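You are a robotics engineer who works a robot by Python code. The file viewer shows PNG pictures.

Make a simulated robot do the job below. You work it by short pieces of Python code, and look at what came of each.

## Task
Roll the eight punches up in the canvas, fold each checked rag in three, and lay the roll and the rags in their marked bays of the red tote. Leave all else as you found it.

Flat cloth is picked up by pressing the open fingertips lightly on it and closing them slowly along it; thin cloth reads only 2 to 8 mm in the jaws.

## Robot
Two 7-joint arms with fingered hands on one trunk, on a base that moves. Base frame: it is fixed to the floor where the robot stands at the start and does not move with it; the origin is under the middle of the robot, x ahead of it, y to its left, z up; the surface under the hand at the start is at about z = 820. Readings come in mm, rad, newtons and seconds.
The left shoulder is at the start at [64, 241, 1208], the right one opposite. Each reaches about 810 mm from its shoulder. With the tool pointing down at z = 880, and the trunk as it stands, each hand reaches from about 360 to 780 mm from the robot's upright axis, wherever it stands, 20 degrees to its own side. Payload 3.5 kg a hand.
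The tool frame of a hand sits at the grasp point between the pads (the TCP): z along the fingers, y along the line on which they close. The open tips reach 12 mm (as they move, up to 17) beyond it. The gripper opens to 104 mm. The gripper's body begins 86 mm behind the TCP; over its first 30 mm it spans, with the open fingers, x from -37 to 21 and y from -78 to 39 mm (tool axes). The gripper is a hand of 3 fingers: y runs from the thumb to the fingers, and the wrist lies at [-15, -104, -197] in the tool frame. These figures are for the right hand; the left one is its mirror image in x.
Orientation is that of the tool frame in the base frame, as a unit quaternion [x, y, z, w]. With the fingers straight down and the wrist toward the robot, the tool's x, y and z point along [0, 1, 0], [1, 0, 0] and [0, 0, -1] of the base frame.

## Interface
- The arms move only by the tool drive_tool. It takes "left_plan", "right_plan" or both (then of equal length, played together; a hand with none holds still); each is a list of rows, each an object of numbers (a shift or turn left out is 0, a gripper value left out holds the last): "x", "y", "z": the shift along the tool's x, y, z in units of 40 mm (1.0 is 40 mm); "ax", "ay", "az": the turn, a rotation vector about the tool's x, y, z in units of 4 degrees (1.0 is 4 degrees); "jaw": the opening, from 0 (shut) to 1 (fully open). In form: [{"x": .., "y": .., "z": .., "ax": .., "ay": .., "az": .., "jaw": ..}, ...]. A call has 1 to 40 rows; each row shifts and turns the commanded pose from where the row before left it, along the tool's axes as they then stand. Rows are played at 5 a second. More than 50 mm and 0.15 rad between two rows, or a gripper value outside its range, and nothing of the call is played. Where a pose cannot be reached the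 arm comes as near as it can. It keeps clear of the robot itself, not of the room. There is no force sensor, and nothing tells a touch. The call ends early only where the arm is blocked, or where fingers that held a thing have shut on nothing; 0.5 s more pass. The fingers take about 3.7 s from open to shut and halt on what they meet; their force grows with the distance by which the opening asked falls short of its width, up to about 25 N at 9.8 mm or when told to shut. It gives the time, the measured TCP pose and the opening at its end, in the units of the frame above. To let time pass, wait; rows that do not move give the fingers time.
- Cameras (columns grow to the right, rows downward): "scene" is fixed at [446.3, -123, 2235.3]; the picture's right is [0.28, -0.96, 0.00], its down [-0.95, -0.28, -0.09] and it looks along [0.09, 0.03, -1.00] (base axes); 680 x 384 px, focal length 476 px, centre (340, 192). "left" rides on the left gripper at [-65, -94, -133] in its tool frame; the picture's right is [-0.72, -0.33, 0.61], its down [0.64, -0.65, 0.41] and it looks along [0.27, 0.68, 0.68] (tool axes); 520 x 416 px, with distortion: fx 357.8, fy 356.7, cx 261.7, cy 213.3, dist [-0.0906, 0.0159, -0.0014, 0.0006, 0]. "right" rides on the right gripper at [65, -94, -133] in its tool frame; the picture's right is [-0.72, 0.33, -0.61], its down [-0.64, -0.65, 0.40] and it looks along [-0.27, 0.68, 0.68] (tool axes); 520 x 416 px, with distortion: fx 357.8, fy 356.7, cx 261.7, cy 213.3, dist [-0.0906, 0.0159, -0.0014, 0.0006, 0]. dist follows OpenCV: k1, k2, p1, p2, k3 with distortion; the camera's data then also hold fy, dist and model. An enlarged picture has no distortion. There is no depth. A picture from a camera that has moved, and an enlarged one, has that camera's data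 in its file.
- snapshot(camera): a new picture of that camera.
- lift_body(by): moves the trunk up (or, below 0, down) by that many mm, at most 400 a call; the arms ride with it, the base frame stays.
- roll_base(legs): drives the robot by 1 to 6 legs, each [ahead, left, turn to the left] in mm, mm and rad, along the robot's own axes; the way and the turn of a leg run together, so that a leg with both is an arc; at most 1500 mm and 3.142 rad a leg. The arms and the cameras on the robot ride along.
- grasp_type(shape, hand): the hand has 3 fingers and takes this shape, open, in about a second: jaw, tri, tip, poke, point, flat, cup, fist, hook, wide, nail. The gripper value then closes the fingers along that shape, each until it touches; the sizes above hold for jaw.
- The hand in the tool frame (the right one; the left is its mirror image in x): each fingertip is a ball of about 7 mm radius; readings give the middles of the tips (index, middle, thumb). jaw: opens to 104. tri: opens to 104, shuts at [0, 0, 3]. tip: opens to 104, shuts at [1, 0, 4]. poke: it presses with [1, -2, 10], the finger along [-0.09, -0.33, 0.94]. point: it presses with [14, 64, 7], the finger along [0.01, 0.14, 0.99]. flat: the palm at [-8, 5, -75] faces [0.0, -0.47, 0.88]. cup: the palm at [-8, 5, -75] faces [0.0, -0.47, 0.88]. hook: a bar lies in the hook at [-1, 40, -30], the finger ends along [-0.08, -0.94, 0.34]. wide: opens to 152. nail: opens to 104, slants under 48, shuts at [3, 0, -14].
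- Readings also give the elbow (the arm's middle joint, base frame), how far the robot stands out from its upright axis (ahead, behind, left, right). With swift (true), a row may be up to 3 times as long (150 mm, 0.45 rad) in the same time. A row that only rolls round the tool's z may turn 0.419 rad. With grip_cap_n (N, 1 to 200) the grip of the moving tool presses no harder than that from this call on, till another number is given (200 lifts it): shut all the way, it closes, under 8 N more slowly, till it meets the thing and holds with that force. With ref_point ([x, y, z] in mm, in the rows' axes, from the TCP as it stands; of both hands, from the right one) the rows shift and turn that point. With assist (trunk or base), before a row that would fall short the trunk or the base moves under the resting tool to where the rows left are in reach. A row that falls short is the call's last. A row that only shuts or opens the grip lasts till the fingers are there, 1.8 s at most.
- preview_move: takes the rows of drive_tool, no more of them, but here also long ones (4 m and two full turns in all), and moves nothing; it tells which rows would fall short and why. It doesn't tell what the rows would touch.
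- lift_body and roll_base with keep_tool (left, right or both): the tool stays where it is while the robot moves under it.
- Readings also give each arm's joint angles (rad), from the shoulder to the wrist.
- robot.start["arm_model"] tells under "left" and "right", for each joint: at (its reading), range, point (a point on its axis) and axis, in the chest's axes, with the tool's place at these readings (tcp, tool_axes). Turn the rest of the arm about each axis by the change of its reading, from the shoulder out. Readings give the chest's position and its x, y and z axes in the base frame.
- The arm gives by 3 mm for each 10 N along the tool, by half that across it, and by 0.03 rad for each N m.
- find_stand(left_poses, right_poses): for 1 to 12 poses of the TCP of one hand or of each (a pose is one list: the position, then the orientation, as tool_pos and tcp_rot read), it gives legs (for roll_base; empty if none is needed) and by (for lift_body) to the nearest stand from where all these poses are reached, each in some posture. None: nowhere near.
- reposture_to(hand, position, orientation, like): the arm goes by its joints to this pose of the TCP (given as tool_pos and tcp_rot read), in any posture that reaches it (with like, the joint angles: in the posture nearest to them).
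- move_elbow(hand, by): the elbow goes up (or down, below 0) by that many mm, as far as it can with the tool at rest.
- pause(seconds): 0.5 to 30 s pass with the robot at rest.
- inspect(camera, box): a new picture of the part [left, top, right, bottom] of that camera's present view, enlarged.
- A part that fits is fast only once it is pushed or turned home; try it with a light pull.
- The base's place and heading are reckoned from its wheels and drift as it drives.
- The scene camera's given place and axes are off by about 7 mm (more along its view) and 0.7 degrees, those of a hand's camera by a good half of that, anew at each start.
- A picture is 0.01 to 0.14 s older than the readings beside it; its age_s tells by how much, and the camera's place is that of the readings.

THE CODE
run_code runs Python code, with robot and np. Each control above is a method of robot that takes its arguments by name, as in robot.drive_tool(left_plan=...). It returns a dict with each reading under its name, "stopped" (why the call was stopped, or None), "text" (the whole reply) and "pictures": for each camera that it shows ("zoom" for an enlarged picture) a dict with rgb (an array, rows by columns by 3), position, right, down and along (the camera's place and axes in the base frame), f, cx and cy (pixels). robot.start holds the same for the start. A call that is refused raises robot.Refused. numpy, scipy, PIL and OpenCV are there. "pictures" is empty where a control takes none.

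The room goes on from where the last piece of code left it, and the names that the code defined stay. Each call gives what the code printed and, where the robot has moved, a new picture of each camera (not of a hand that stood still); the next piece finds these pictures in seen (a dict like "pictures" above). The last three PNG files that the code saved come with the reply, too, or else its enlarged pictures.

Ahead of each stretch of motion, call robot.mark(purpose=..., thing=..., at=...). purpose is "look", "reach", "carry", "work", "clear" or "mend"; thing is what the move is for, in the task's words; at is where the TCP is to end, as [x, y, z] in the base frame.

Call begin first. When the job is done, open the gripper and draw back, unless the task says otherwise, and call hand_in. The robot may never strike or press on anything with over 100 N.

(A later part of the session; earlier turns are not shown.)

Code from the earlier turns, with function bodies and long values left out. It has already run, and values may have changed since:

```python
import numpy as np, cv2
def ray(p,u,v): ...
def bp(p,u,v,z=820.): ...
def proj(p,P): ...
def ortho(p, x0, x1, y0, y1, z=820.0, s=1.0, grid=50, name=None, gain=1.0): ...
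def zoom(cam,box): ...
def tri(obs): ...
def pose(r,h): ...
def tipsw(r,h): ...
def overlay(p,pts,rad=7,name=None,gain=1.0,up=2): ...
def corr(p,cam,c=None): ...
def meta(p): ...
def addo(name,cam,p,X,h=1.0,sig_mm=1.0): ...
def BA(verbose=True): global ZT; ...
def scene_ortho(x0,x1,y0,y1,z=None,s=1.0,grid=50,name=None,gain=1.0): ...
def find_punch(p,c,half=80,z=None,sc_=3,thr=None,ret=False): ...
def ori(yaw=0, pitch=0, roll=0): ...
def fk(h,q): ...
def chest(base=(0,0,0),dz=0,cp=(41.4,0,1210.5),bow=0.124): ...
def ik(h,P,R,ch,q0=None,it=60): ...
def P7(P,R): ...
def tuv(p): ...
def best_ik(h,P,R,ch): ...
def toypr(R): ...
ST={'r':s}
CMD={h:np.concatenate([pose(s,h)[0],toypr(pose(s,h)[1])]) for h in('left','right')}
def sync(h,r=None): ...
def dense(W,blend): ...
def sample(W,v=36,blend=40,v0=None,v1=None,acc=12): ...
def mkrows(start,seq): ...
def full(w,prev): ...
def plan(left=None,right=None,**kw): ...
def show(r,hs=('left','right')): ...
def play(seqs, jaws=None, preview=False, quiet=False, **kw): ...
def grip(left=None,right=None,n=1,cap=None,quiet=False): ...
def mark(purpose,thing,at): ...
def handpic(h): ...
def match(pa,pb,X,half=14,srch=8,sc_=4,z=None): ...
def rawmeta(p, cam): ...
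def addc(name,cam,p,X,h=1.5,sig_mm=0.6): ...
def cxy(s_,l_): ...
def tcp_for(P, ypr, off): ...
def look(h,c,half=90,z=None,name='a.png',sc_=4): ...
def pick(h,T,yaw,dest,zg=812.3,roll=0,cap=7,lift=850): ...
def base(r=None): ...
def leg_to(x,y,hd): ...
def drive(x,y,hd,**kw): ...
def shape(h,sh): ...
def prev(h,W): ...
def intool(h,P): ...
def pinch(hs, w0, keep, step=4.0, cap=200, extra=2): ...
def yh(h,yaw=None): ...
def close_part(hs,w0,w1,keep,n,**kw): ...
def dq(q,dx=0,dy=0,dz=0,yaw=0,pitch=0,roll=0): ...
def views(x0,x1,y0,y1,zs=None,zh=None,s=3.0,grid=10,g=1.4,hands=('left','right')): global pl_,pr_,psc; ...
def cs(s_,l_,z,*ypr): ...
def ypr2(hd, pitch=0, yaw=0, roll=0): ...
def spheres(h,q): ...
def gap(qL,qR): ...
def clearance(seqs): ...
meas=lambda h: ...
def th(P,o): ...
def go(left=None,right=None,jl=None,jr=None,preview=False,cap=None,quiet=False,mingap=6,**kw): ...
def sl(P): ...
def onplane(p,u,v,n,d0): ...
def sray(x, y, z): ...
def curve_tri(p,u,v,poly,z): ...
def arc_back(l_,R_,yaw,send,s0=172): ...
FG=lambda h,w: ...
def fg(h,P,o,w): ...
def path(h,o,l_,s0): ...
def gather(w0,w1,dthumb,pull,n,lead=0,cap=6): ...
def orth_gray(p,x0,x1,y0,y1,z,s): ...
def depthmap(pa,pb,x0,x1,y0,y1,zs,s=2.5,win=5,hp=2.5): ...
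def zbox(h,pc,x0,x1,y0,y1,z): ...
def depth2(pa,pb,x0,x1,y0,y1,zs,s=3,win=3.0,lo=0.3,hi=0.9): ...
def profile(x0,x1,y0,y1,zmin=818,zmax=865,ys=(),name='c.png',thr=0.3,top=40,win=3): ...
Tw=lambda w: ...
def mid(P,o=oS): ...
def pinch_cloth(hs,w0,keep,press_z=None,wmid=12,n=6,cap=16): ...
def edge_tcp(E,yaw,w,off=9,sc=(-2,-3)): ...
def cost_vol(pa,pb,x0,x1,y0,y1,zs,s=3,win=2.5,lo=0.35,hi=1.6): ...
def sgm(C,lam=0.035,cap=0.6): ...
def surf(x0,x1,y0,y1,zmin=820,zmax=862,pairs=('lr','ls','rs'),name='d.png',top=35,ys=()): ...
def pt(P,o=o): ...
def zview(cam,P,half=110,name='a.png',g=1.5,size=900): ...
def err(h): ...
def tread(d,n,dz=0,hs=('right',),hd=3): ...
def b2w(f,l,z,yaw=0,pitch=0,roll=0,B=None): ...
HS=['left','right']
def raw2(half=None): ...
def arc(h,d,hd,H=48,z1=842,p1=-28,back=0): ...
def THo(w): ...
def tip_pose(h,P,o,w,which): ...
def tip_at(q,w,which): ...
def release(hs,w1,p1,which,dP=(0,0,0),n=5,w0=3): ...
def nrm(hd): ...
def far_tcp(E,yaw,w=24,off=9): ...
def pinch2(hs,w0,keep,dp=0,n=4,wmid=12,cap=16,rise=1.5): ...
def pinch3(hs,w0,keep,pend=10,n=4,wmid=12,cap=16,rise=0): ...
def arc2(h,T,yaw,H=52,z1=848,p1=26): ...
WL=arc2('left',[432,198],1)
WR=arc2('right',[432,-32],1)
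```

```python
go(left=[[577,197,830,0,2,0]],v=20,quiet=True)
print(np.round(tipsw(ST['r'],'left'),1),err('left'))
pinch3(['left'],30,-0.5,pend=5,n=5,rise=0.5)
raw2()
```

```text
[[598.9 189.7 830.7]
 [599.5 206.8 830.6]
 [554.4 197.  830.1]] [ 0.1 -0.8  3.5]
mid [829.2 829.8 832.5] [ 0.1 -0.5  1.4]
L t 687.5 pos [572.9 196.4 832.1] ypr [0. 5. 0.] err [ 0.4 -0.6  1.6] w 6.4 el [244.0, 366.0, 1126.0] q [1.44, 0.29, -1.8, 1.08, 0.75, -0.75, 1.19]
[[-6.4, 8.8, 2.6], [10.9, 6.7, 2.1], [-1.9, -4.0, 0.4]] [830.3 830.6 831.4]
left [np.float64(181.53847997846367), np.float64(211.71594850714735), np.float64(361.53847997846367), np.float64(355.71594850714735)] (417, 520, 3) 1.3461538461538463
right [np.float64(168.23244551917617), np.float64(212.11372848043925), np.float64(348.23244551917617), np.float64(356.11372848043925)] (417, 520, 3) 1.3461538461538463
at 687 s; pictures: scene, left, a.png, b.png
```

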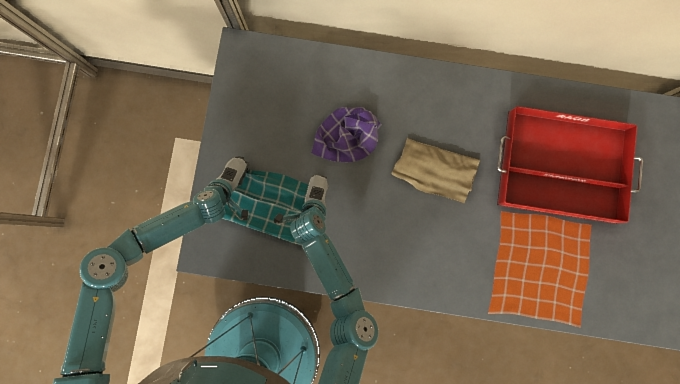

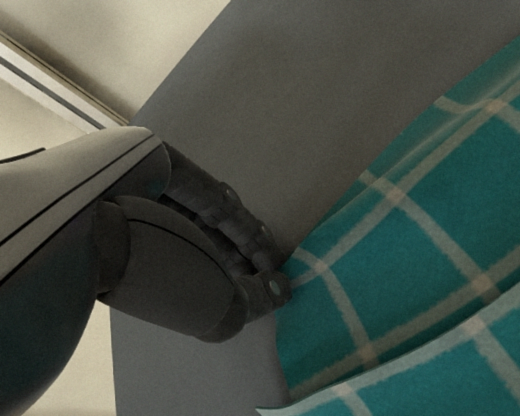

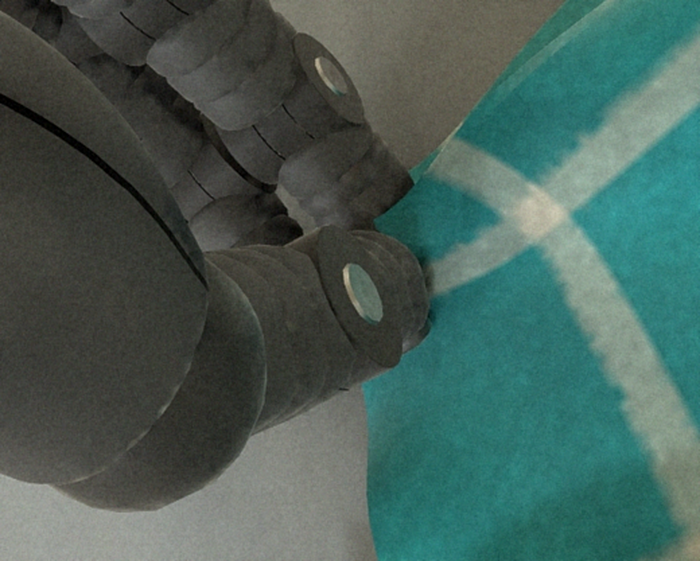

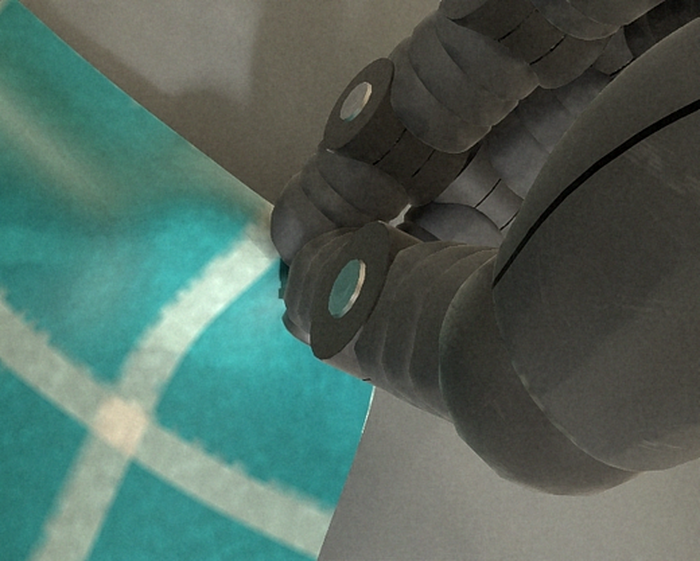

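```python
views(380,640,-100,260,s=2.4,grid=20,hands=('left',))
```

```text
[468.4 132.3 955.9] [478.1  35.2 972.1]
at 687 s; pictures: c.png, a.png
```

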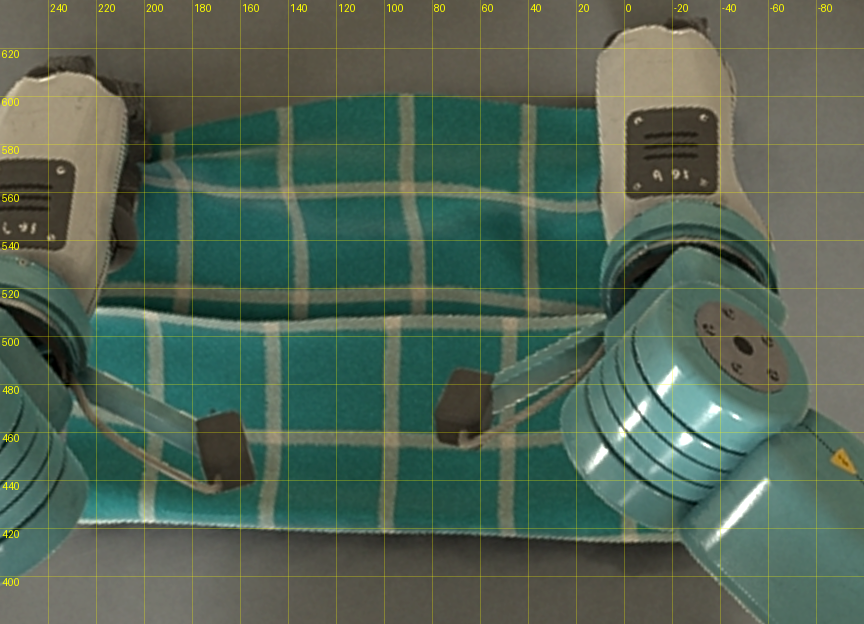

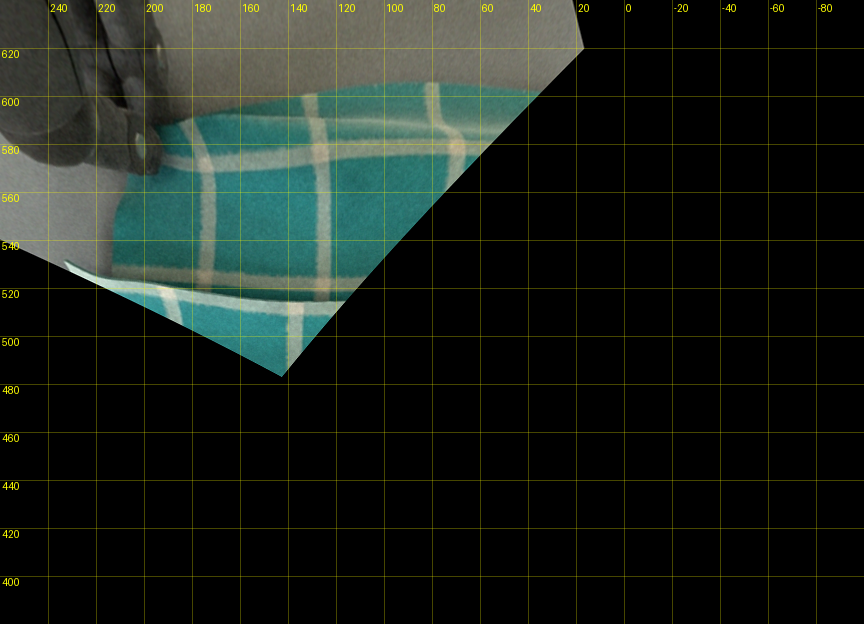

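```python
WL=arc2('left',[474,199],-2,H=38,z1=848,p1=28); WR=arc2('right',[443,-27],-2,H=60,z1=848,p1=28)
mark('work','green rag',WL[-1])
go(left=WL,right=WR,v=22)
views(380,640,-100,260,s=2.4,grid=20)
```

```text
L t 689.9 pos [474.  199.  847.8] ypr [-2.2 27.7  0.3] err [ 0.   0.  -0.2] w 4.8 el [187.0, 452.0, 1091.0] q [1.26, 0.61, -1.83, 1.8, -0.18, -1.1, 1.8]
R t 689.9 pos [443.6 -27.6 848.1] ypr [-1.9 28.   0.1] err [ 0.6 -0.6  0.1] w 3.2 el [166.0, -301.0, 975.0] q [0.67, 0.49, -1.21, 1.92, -0.43, -1.38, 1.4]
[327.4 140.  920.6] [295.2  44.3 923.5]
at 690 s; pictures: scene, right, left, c.png, a.png, b.png
```

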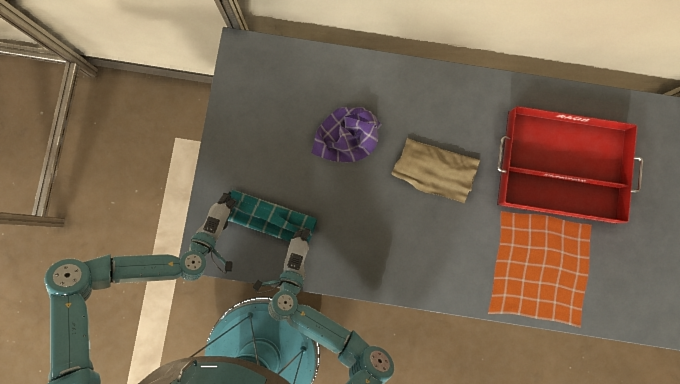

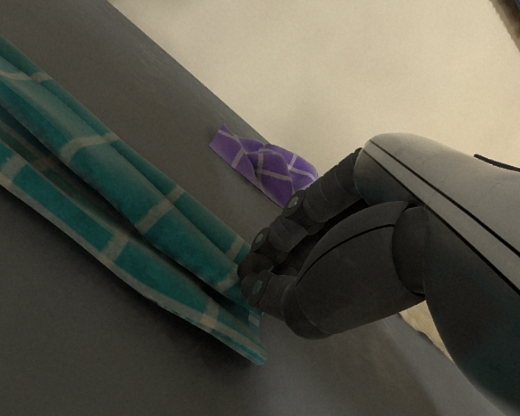

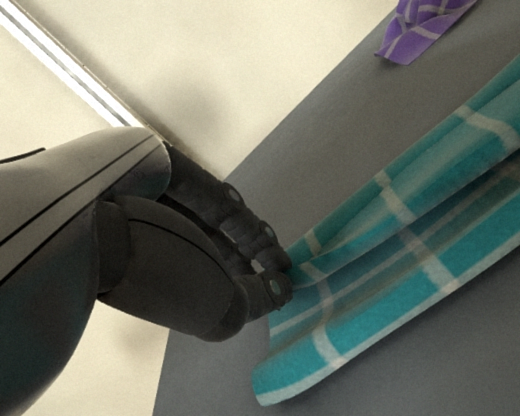

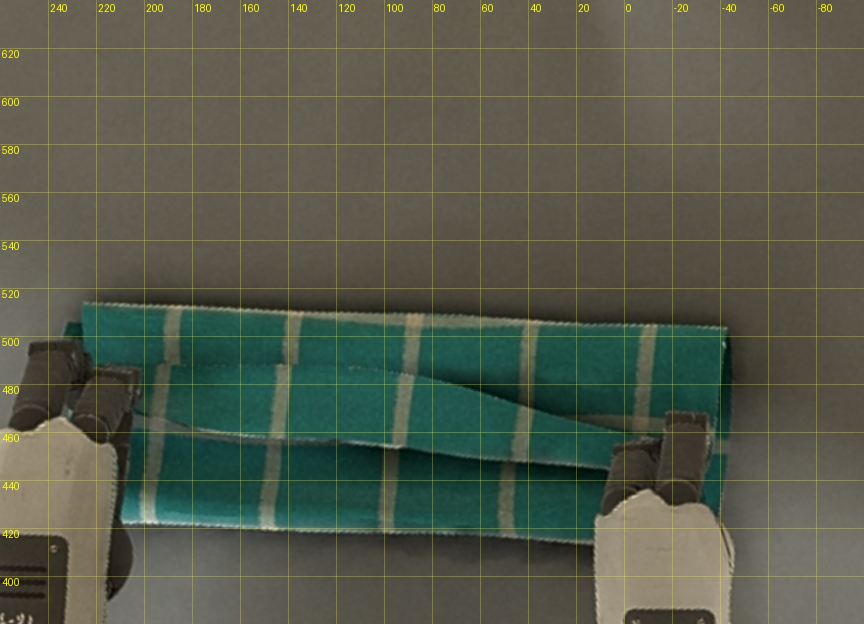

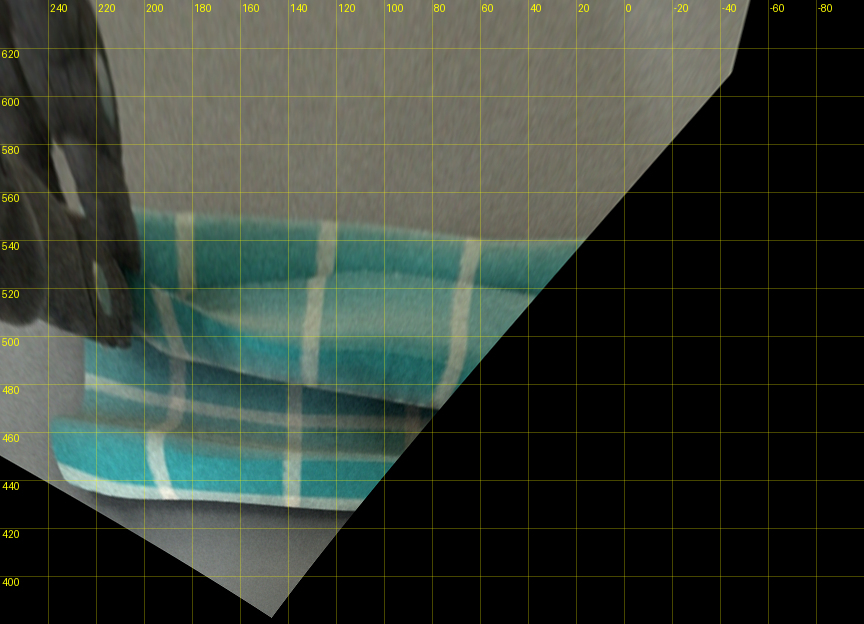

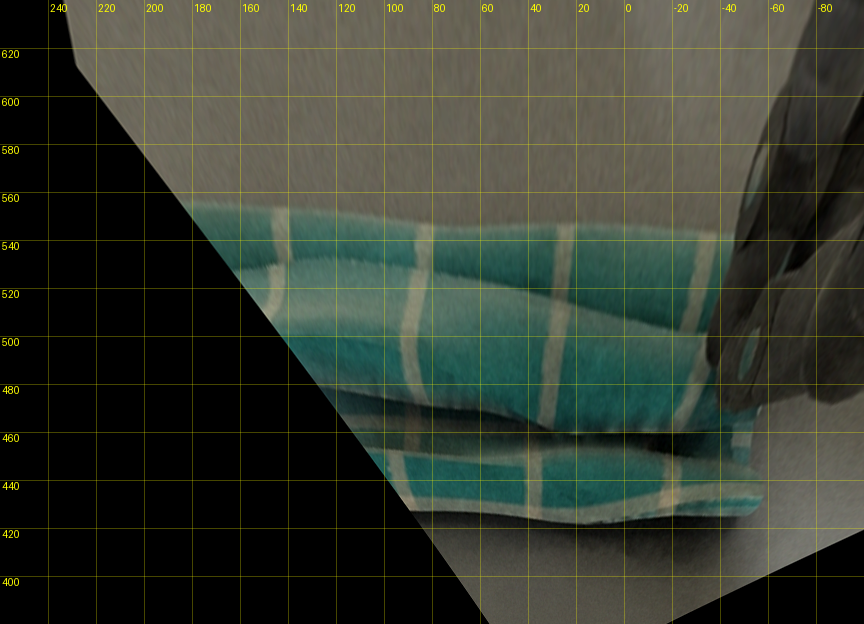

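```python
mark('clear','green rag',[450,199,850])
release(HS,50,0,'f',dP=(0,0,-2),n=7)
views(380,640,-100,260,s=2.4,grid=20)
```

```text
L t 691.8 pos [451.1 199.4 850.2] ypr [-2.3 -0.   0.2] err [-0.1 -0.4 -0.2] w 47.8 el [214.0, 444.0, 1146.0] q [1.49, 0.57, -1.83, 1.73, 0.65, -1.03, 1.4]
R t 691.8 pos [420.3 -27.3 851.1] ypr [-1.9  0.  -0.2] err [ 0.1 -1.1  0.7] w 48.8 el [199.0, -287.0, 995.0] q [0.79, 0.44, -1.03, 1.9, 0.21, -1.6, 1.15]
[[483.0, 192.0, 846.0], [484.0, 208.0, 847.0], [418.0, 200.0, 847.0]]
[[452.0, -23.0, 847.0], [452.0, -39.0, 847.0], [387.0, -25.0, 847.0]]
[355.6 138.8 982.6] [324.9  44.1 987.9]
at 692 s; pictures: scene, right, left, c.png, a.png, b.png
```

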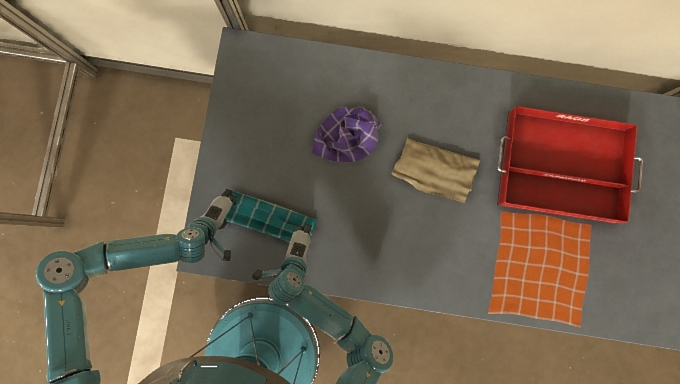

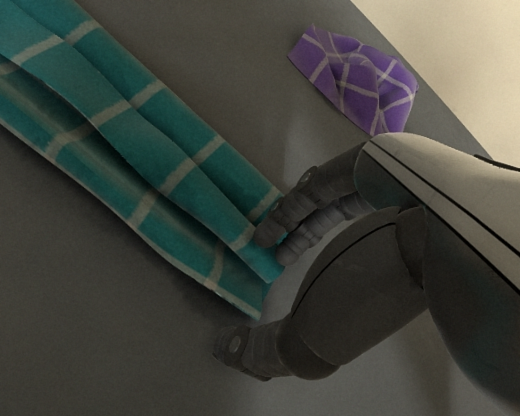

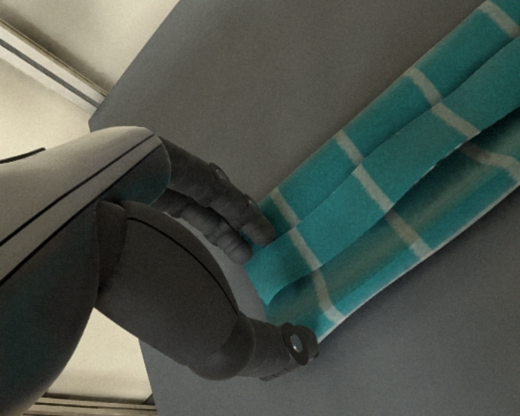

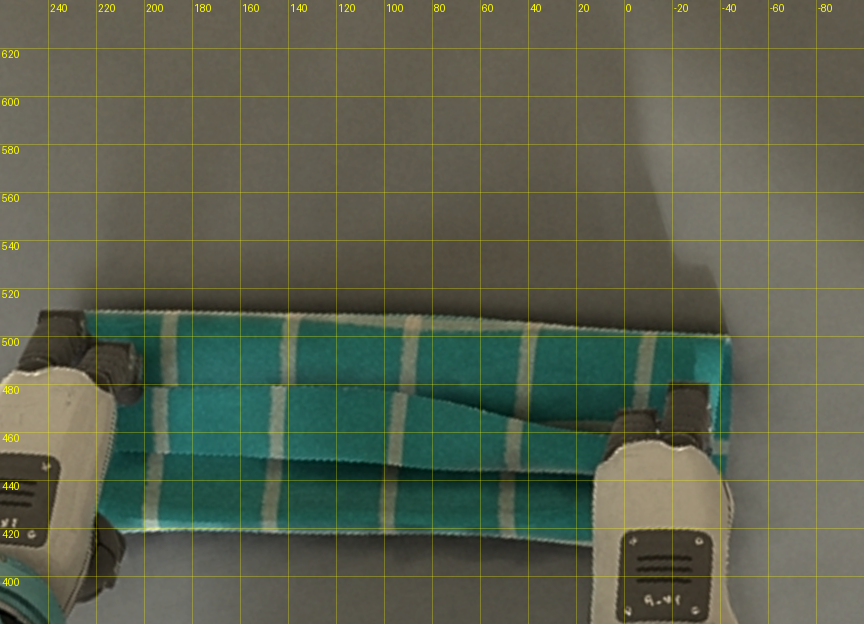

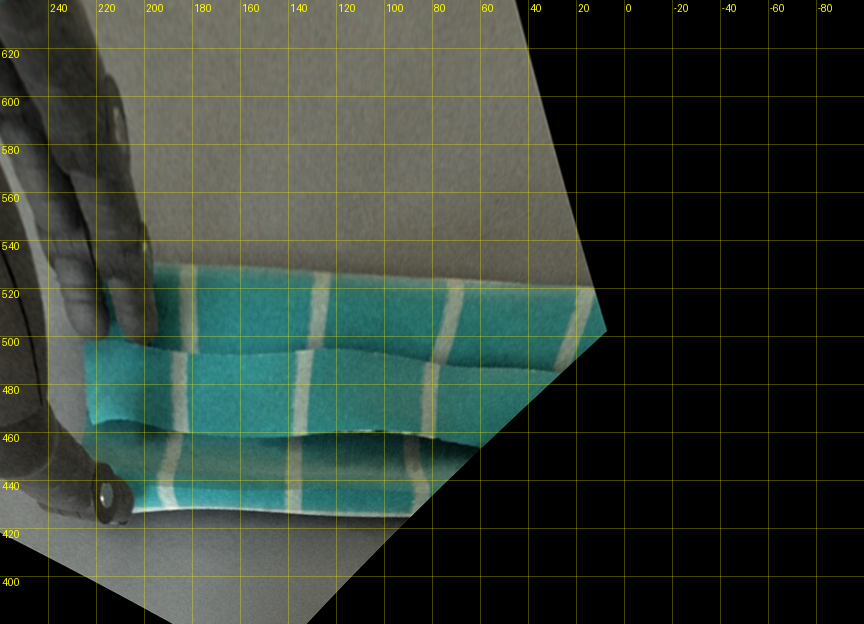

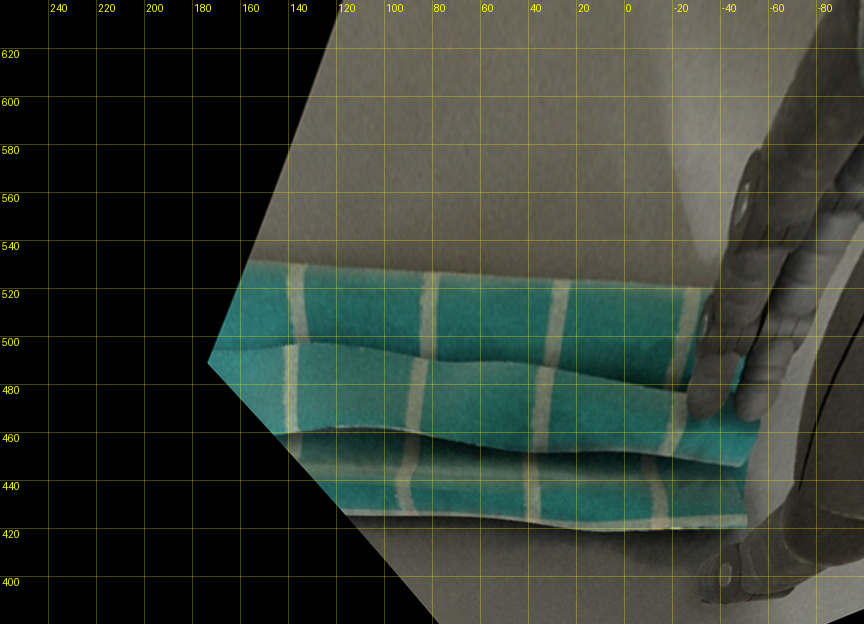

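```python
def fpose(h,x,y,z,o,w): return tip_pose(h,[x,y,z],o,w,'f')
oL=(-2,0,0)
WL=[fpose('left',486,199,839.5,oL,50),fpose('left',468,199,839.5,oL,50),fpose('left',448,200,843,oL,50),fpose('left',424,201,850,oL,50)]
q=CMD['right']; WR=[dq(q,0,0,8),dq(q,0,0,16),dq(q,0,0,22),dq(q,0,0,26)]
mark('work','green rag',WL[-1])
go(left=WL,right=WR,v=12,blend=8)
views(360,600,-100,260,s=2.4,grid=20,zs=832,zh=835)
```

```text
L t 693.7 pos [392.3 202.  853.3] ypr [-2.3  0.1  0.2] err [ 0.3 -0.1 -0.2] w 48.2 el [196.0, 468.0, 1143.0] q [1.47, 0.67, -1.85, 1.99, 0.54, -1.16, 1.52]
R t 693.7 pos [420.4 -27.3 876.9] ypr [-2.1  0.1 -0.2] err [ 0.2 -1.1  0.5] w 49.6 el [206.9, -285.0, 1001.0] q [0.82, 0.44, -1.0, 1.95, 0.24, -1.67, 1.14]
[296.5 141.1 985.5] [ 325.    44.1 1013.5]
at 694 s; pictures: scene, right, left, c.png, a.png, b.png
```

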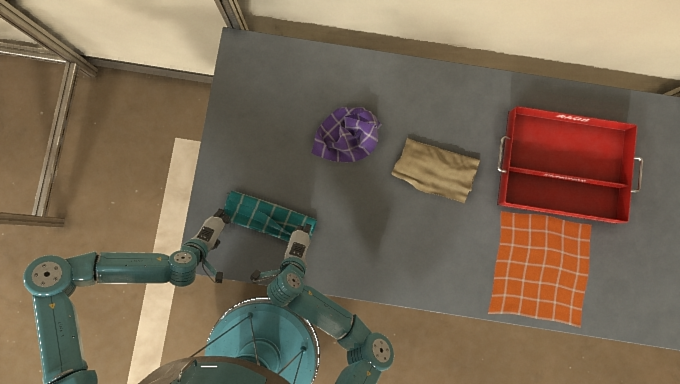

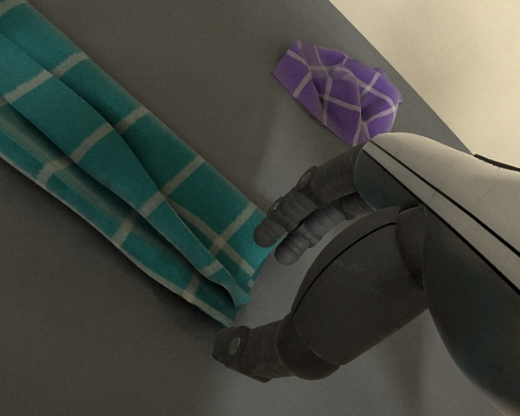

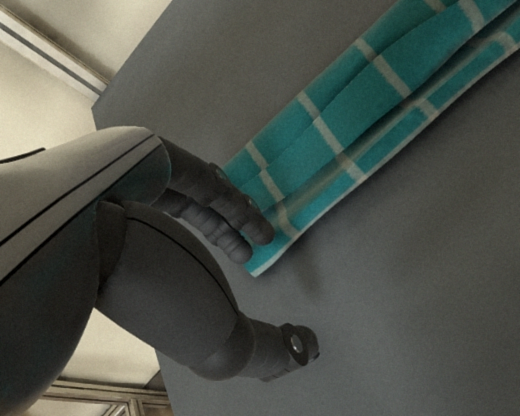

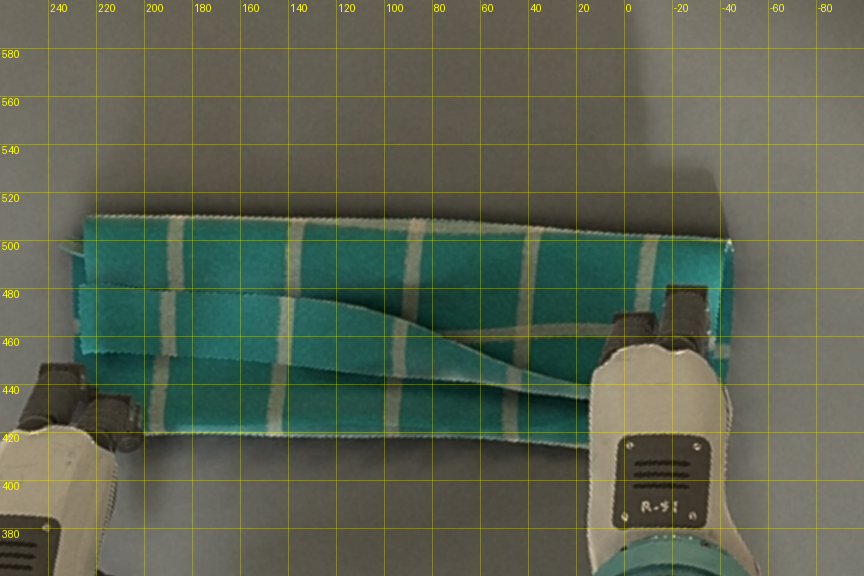

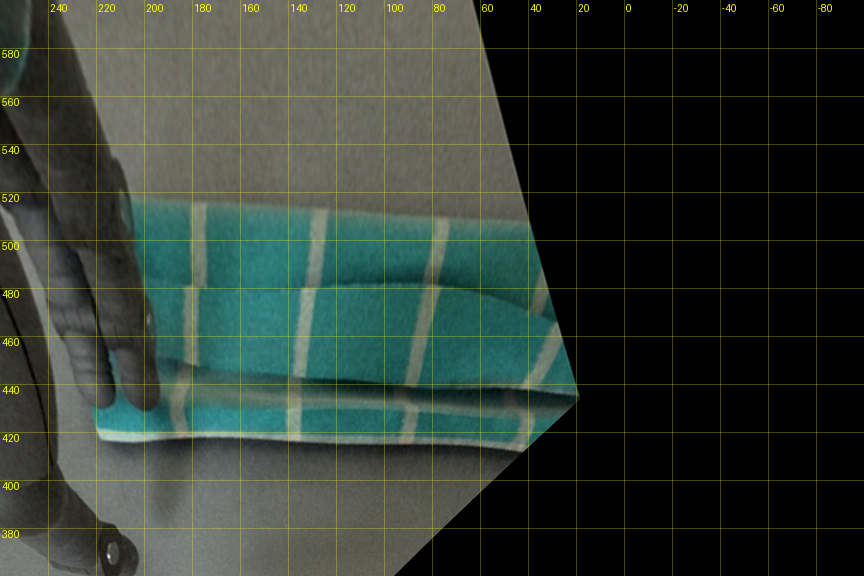

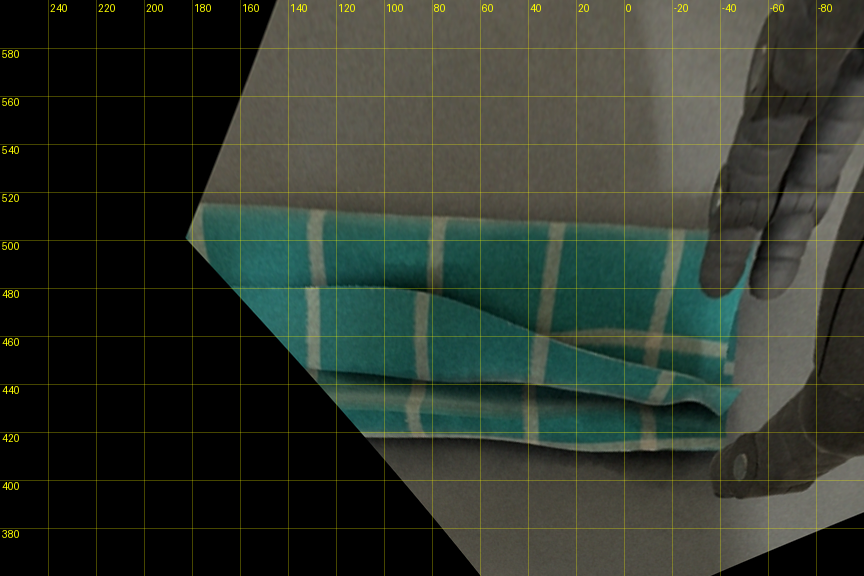

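```python
oR=(6,0,0)
WR=[fpose('right',458,-8,850,oR,50),fpose('right',455,10,837,oR,50),fpose('right',452,70,837,oR,50),fpose('right',447,130,837,oR,50),fpose('right',443,185,838,oR,50),fpose('right',425,205,846,oR,50)]
q=CMD['left']; WL=[dq(q,0,10,15),dq(q,0,40,35),dq(q,0,90,50),dq(q,0,140,55),dq(q,0,175,55),dq(q,0,185,55)]
mark('work','green rag',WR[-1])
go(left=WL,right=WR,v=16,blend=10)
views(360,600,-100,280,s=2.4,grid=20,zs=832,zh=835,hands=('right',))
```

```text
L t 697.8 pos [391.9 386.8 908.4] ypr [-2.3  0.1  0.2] err [-0.1 -0.3 -0.1] w 48.2 el [75.0, 565.0, 1193.0] q [1.64, 1.2, -1.86, 2.01, 0.84, -0.84, 1.0]
R t 697.8 pos [393.7 200.6 849.2] ypr [ 5.8 -0.2  0. ] err [ 0.5 -1.1 -0.3] w 49.6 el [245.0, -101.0, 1051.0] q [1.12, -0.16, -1.44, 1.3, 0.33, -1.49, 1.4]
[ 296.2  326.1 1040.5] [289.8 257.5 986.5]
at 698 s; pictures: scene, right, left, c.png, b.png
```

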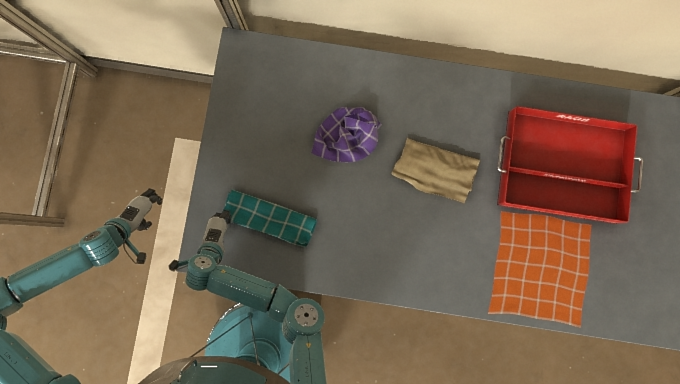

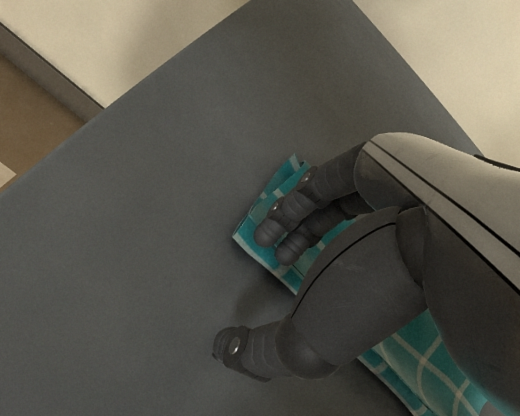

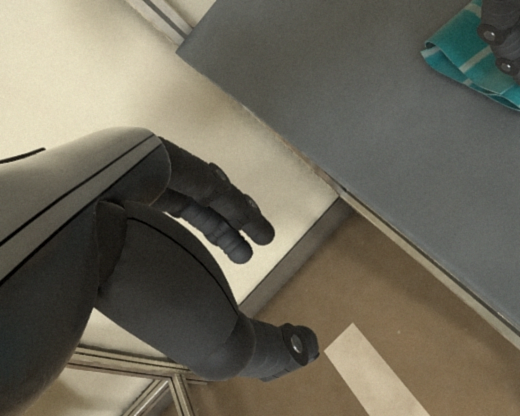

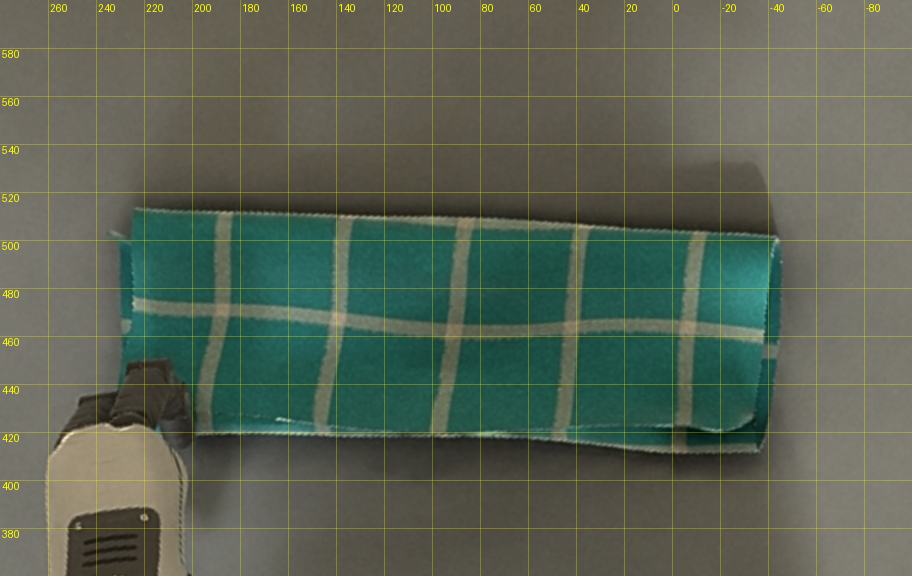

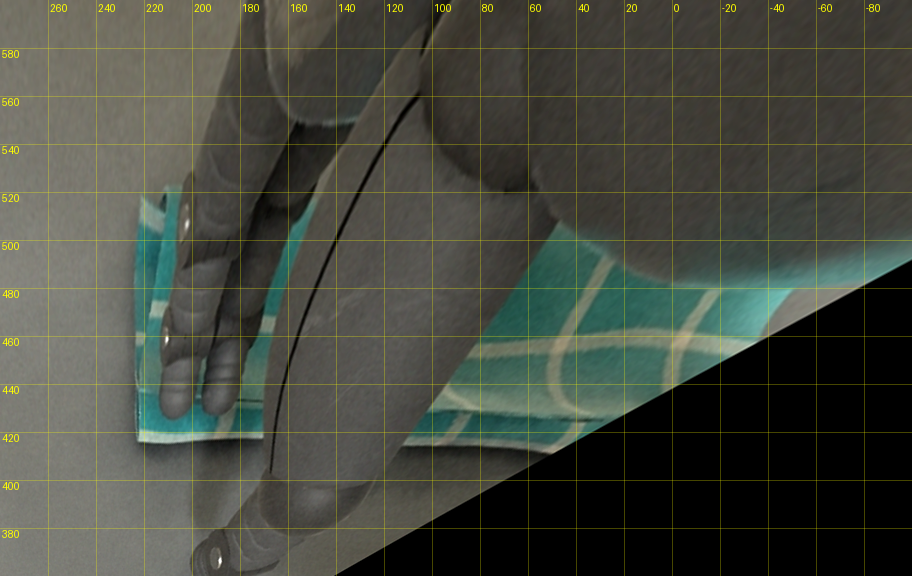

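```python
qL=b2w(430,110,915); qR=b2w(460,-130,915,yaw=25)
mark('clear','green rag',qR)
go(left=[dq(CMD['left'],0,-5,3),qL],right=[dq(CMD['right'],5,-25,45),qR],jl={2:24},jr={4:24},v=45)
print(tuv([165,-30]))
mark('reach','purple rag',[600,80,915])
drive(165,-30,2)
views(620,920,-220,100,s=2.8,grid=20,zs=822,zh=822)
```

```text
L t 700.3 pos [341.6 186.9 914.4] ypr [4.6 0.1 0.1] err [ 0.  -0.3 -0.6] w 23.2 el [203.0, 466.0, 1166.0] q [1.55, 0.66, -1.8, 2.25, 0.63, -1.48, 1.72]
R t 700.3 pos [392.1 -49.6 915.4] ypr [29.7  0.1  0.1] err [ 0.  -0.3  0.4] w 22.8 el [227.0, -383.0, 1124.0] q [1.29, 0.83, -1.45, 2.14, 0.73, -1.16, 0.97]
[-117.3  188.7]
base [160.5 -33.6   1.7] uv [-122.3  185.7] chest [206.7, -31.7, 1211.2]
L t 702.4 pos [590.4  93.5 914.2] ypr [1.9 0.1 0.1] err [0. 0. 0.] w 23.2 el [467.0, 379.0, 1166.0] q [1.55, 0.65, -1.8, 2.25, 0.63, -1.48, 1.73]
R t 702.4 pos [ 628.8 -145.8  915.3] ypr [26.8 -0.   0. ] err [0. 0. 0.] w 22.8 el [446.0, -469.0, 1124.0] q [1.29, 0.83, -1.45, 2.14, 0.73, -1.16, 0.97]
[ 499.4   25.8 1046.6] [ 511.  -129.7 1052.3]
at 702 s; pictures: scene, right, left, c.png, a.png, b.png
```

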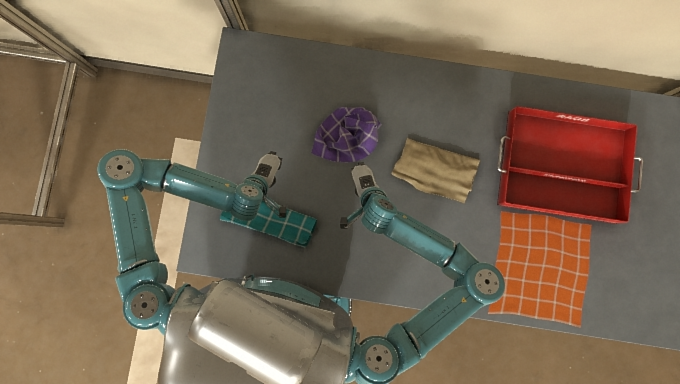

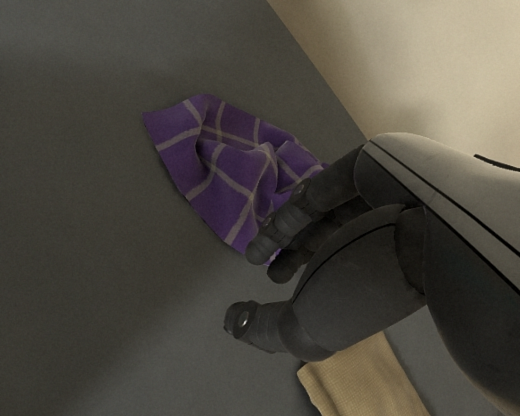

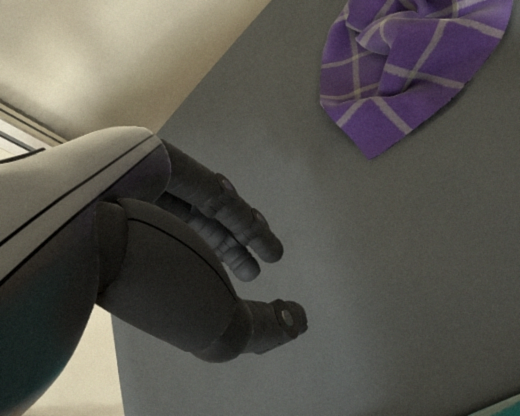

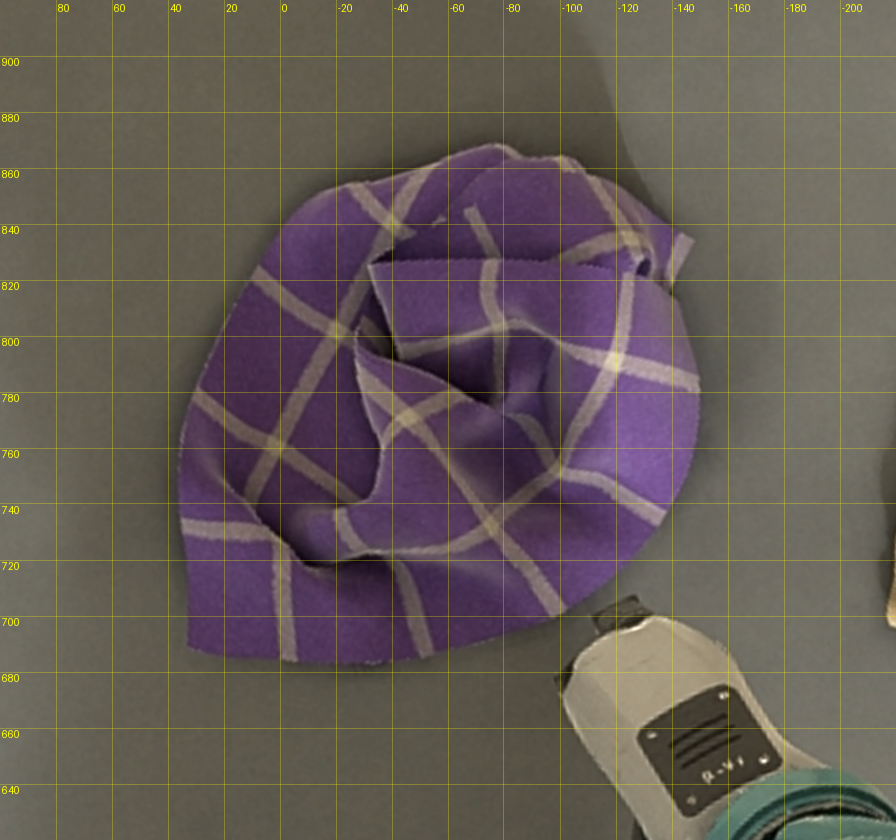

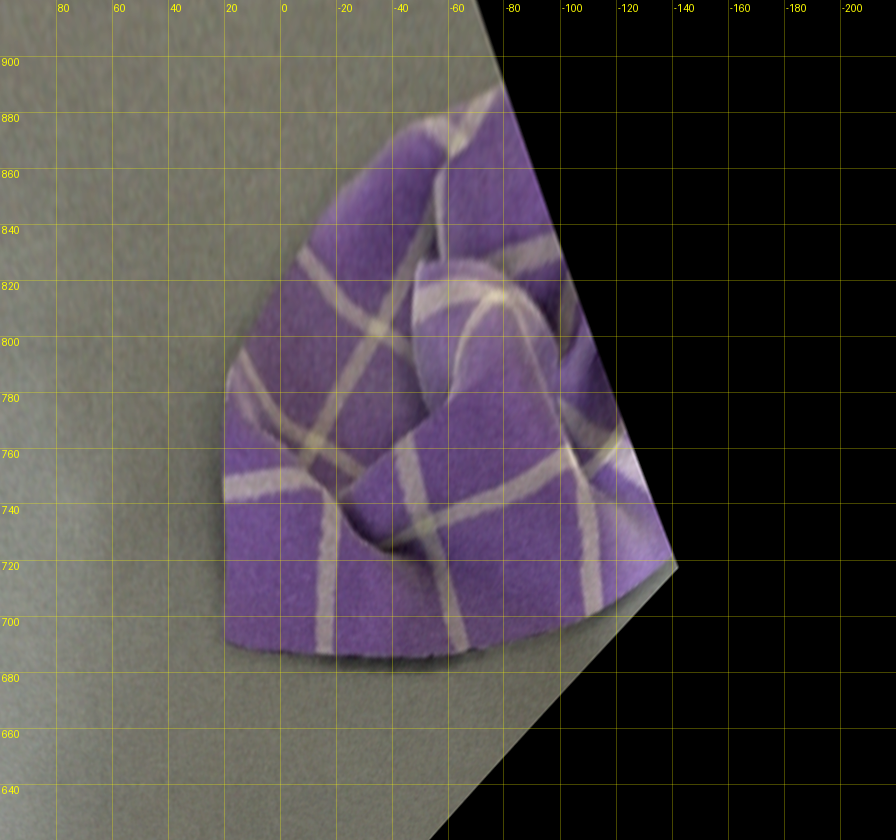

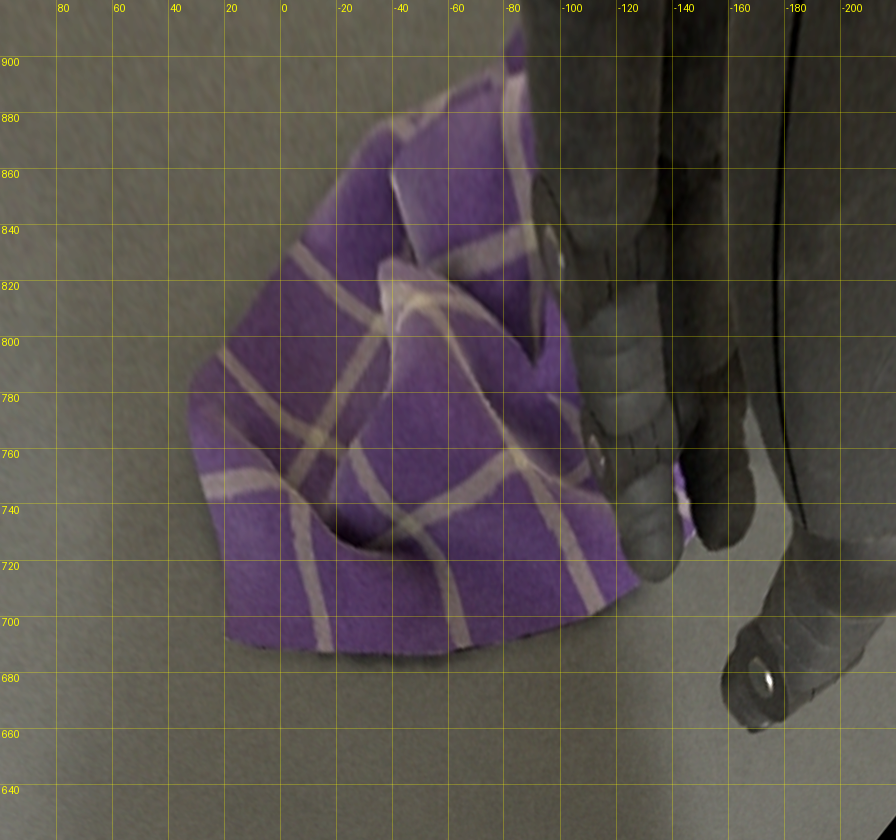

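```python
tl=edge_tcp([688,2],-2,24,sc=(0,0))
mark('reach','purple rag',[*tl,830])
go(left=[[*tl,872,-2,0,0]],right=[[768,-178,885,78,0,0]],v=40)
views(660,900,-240,60,s=3,grid=20,zs=822,zh=822,hands=())
zview('right',[770,-140,835],150,'b.png',g=1.9); zview('left',[720,-30,835],150,'a.png',g=1.7);
```

```text
L t 704.9 pos [698.8   2.  872.4] ypr [-1.8 -0.1  0.2] err [-0.2  0.4  0.4] w 23.2 el [508.0, 276.0, 1141.0] q [1.49, 0.28, -1.76, 1.61, 0.69, -1.23, 1.51]
R t 704.9 pos [ 767.6 -177.9  885.6] ypr [77.8  0.2  0.3] err [-0.4  0.1  0.6] w 22.8 el [502.0, -383.0, 1122.0] q [1.36, 0.5, -1.34, 0.95, 1.85, -1.09, -1.06]
[ 604.1  -59.4 1004.9] [ 681.6 -259.2 1022.7]
right [np.float64(74.56967994463531), np.float64(136.50373932214313), np.float64(374.5696799446353), np.float64(376.50373932214313)] (417, 520, 3) 1.7307692307692308
left [np.float64(186.8188130365238), np.float64(117.77998919819208), np.float64(486.8188130365238), np.float64(357.7799891981921)] (417, 520, 3) 1.7307692307692308
at 705 s; pictures: scene, right, left, c.png, b.png, a.png
```

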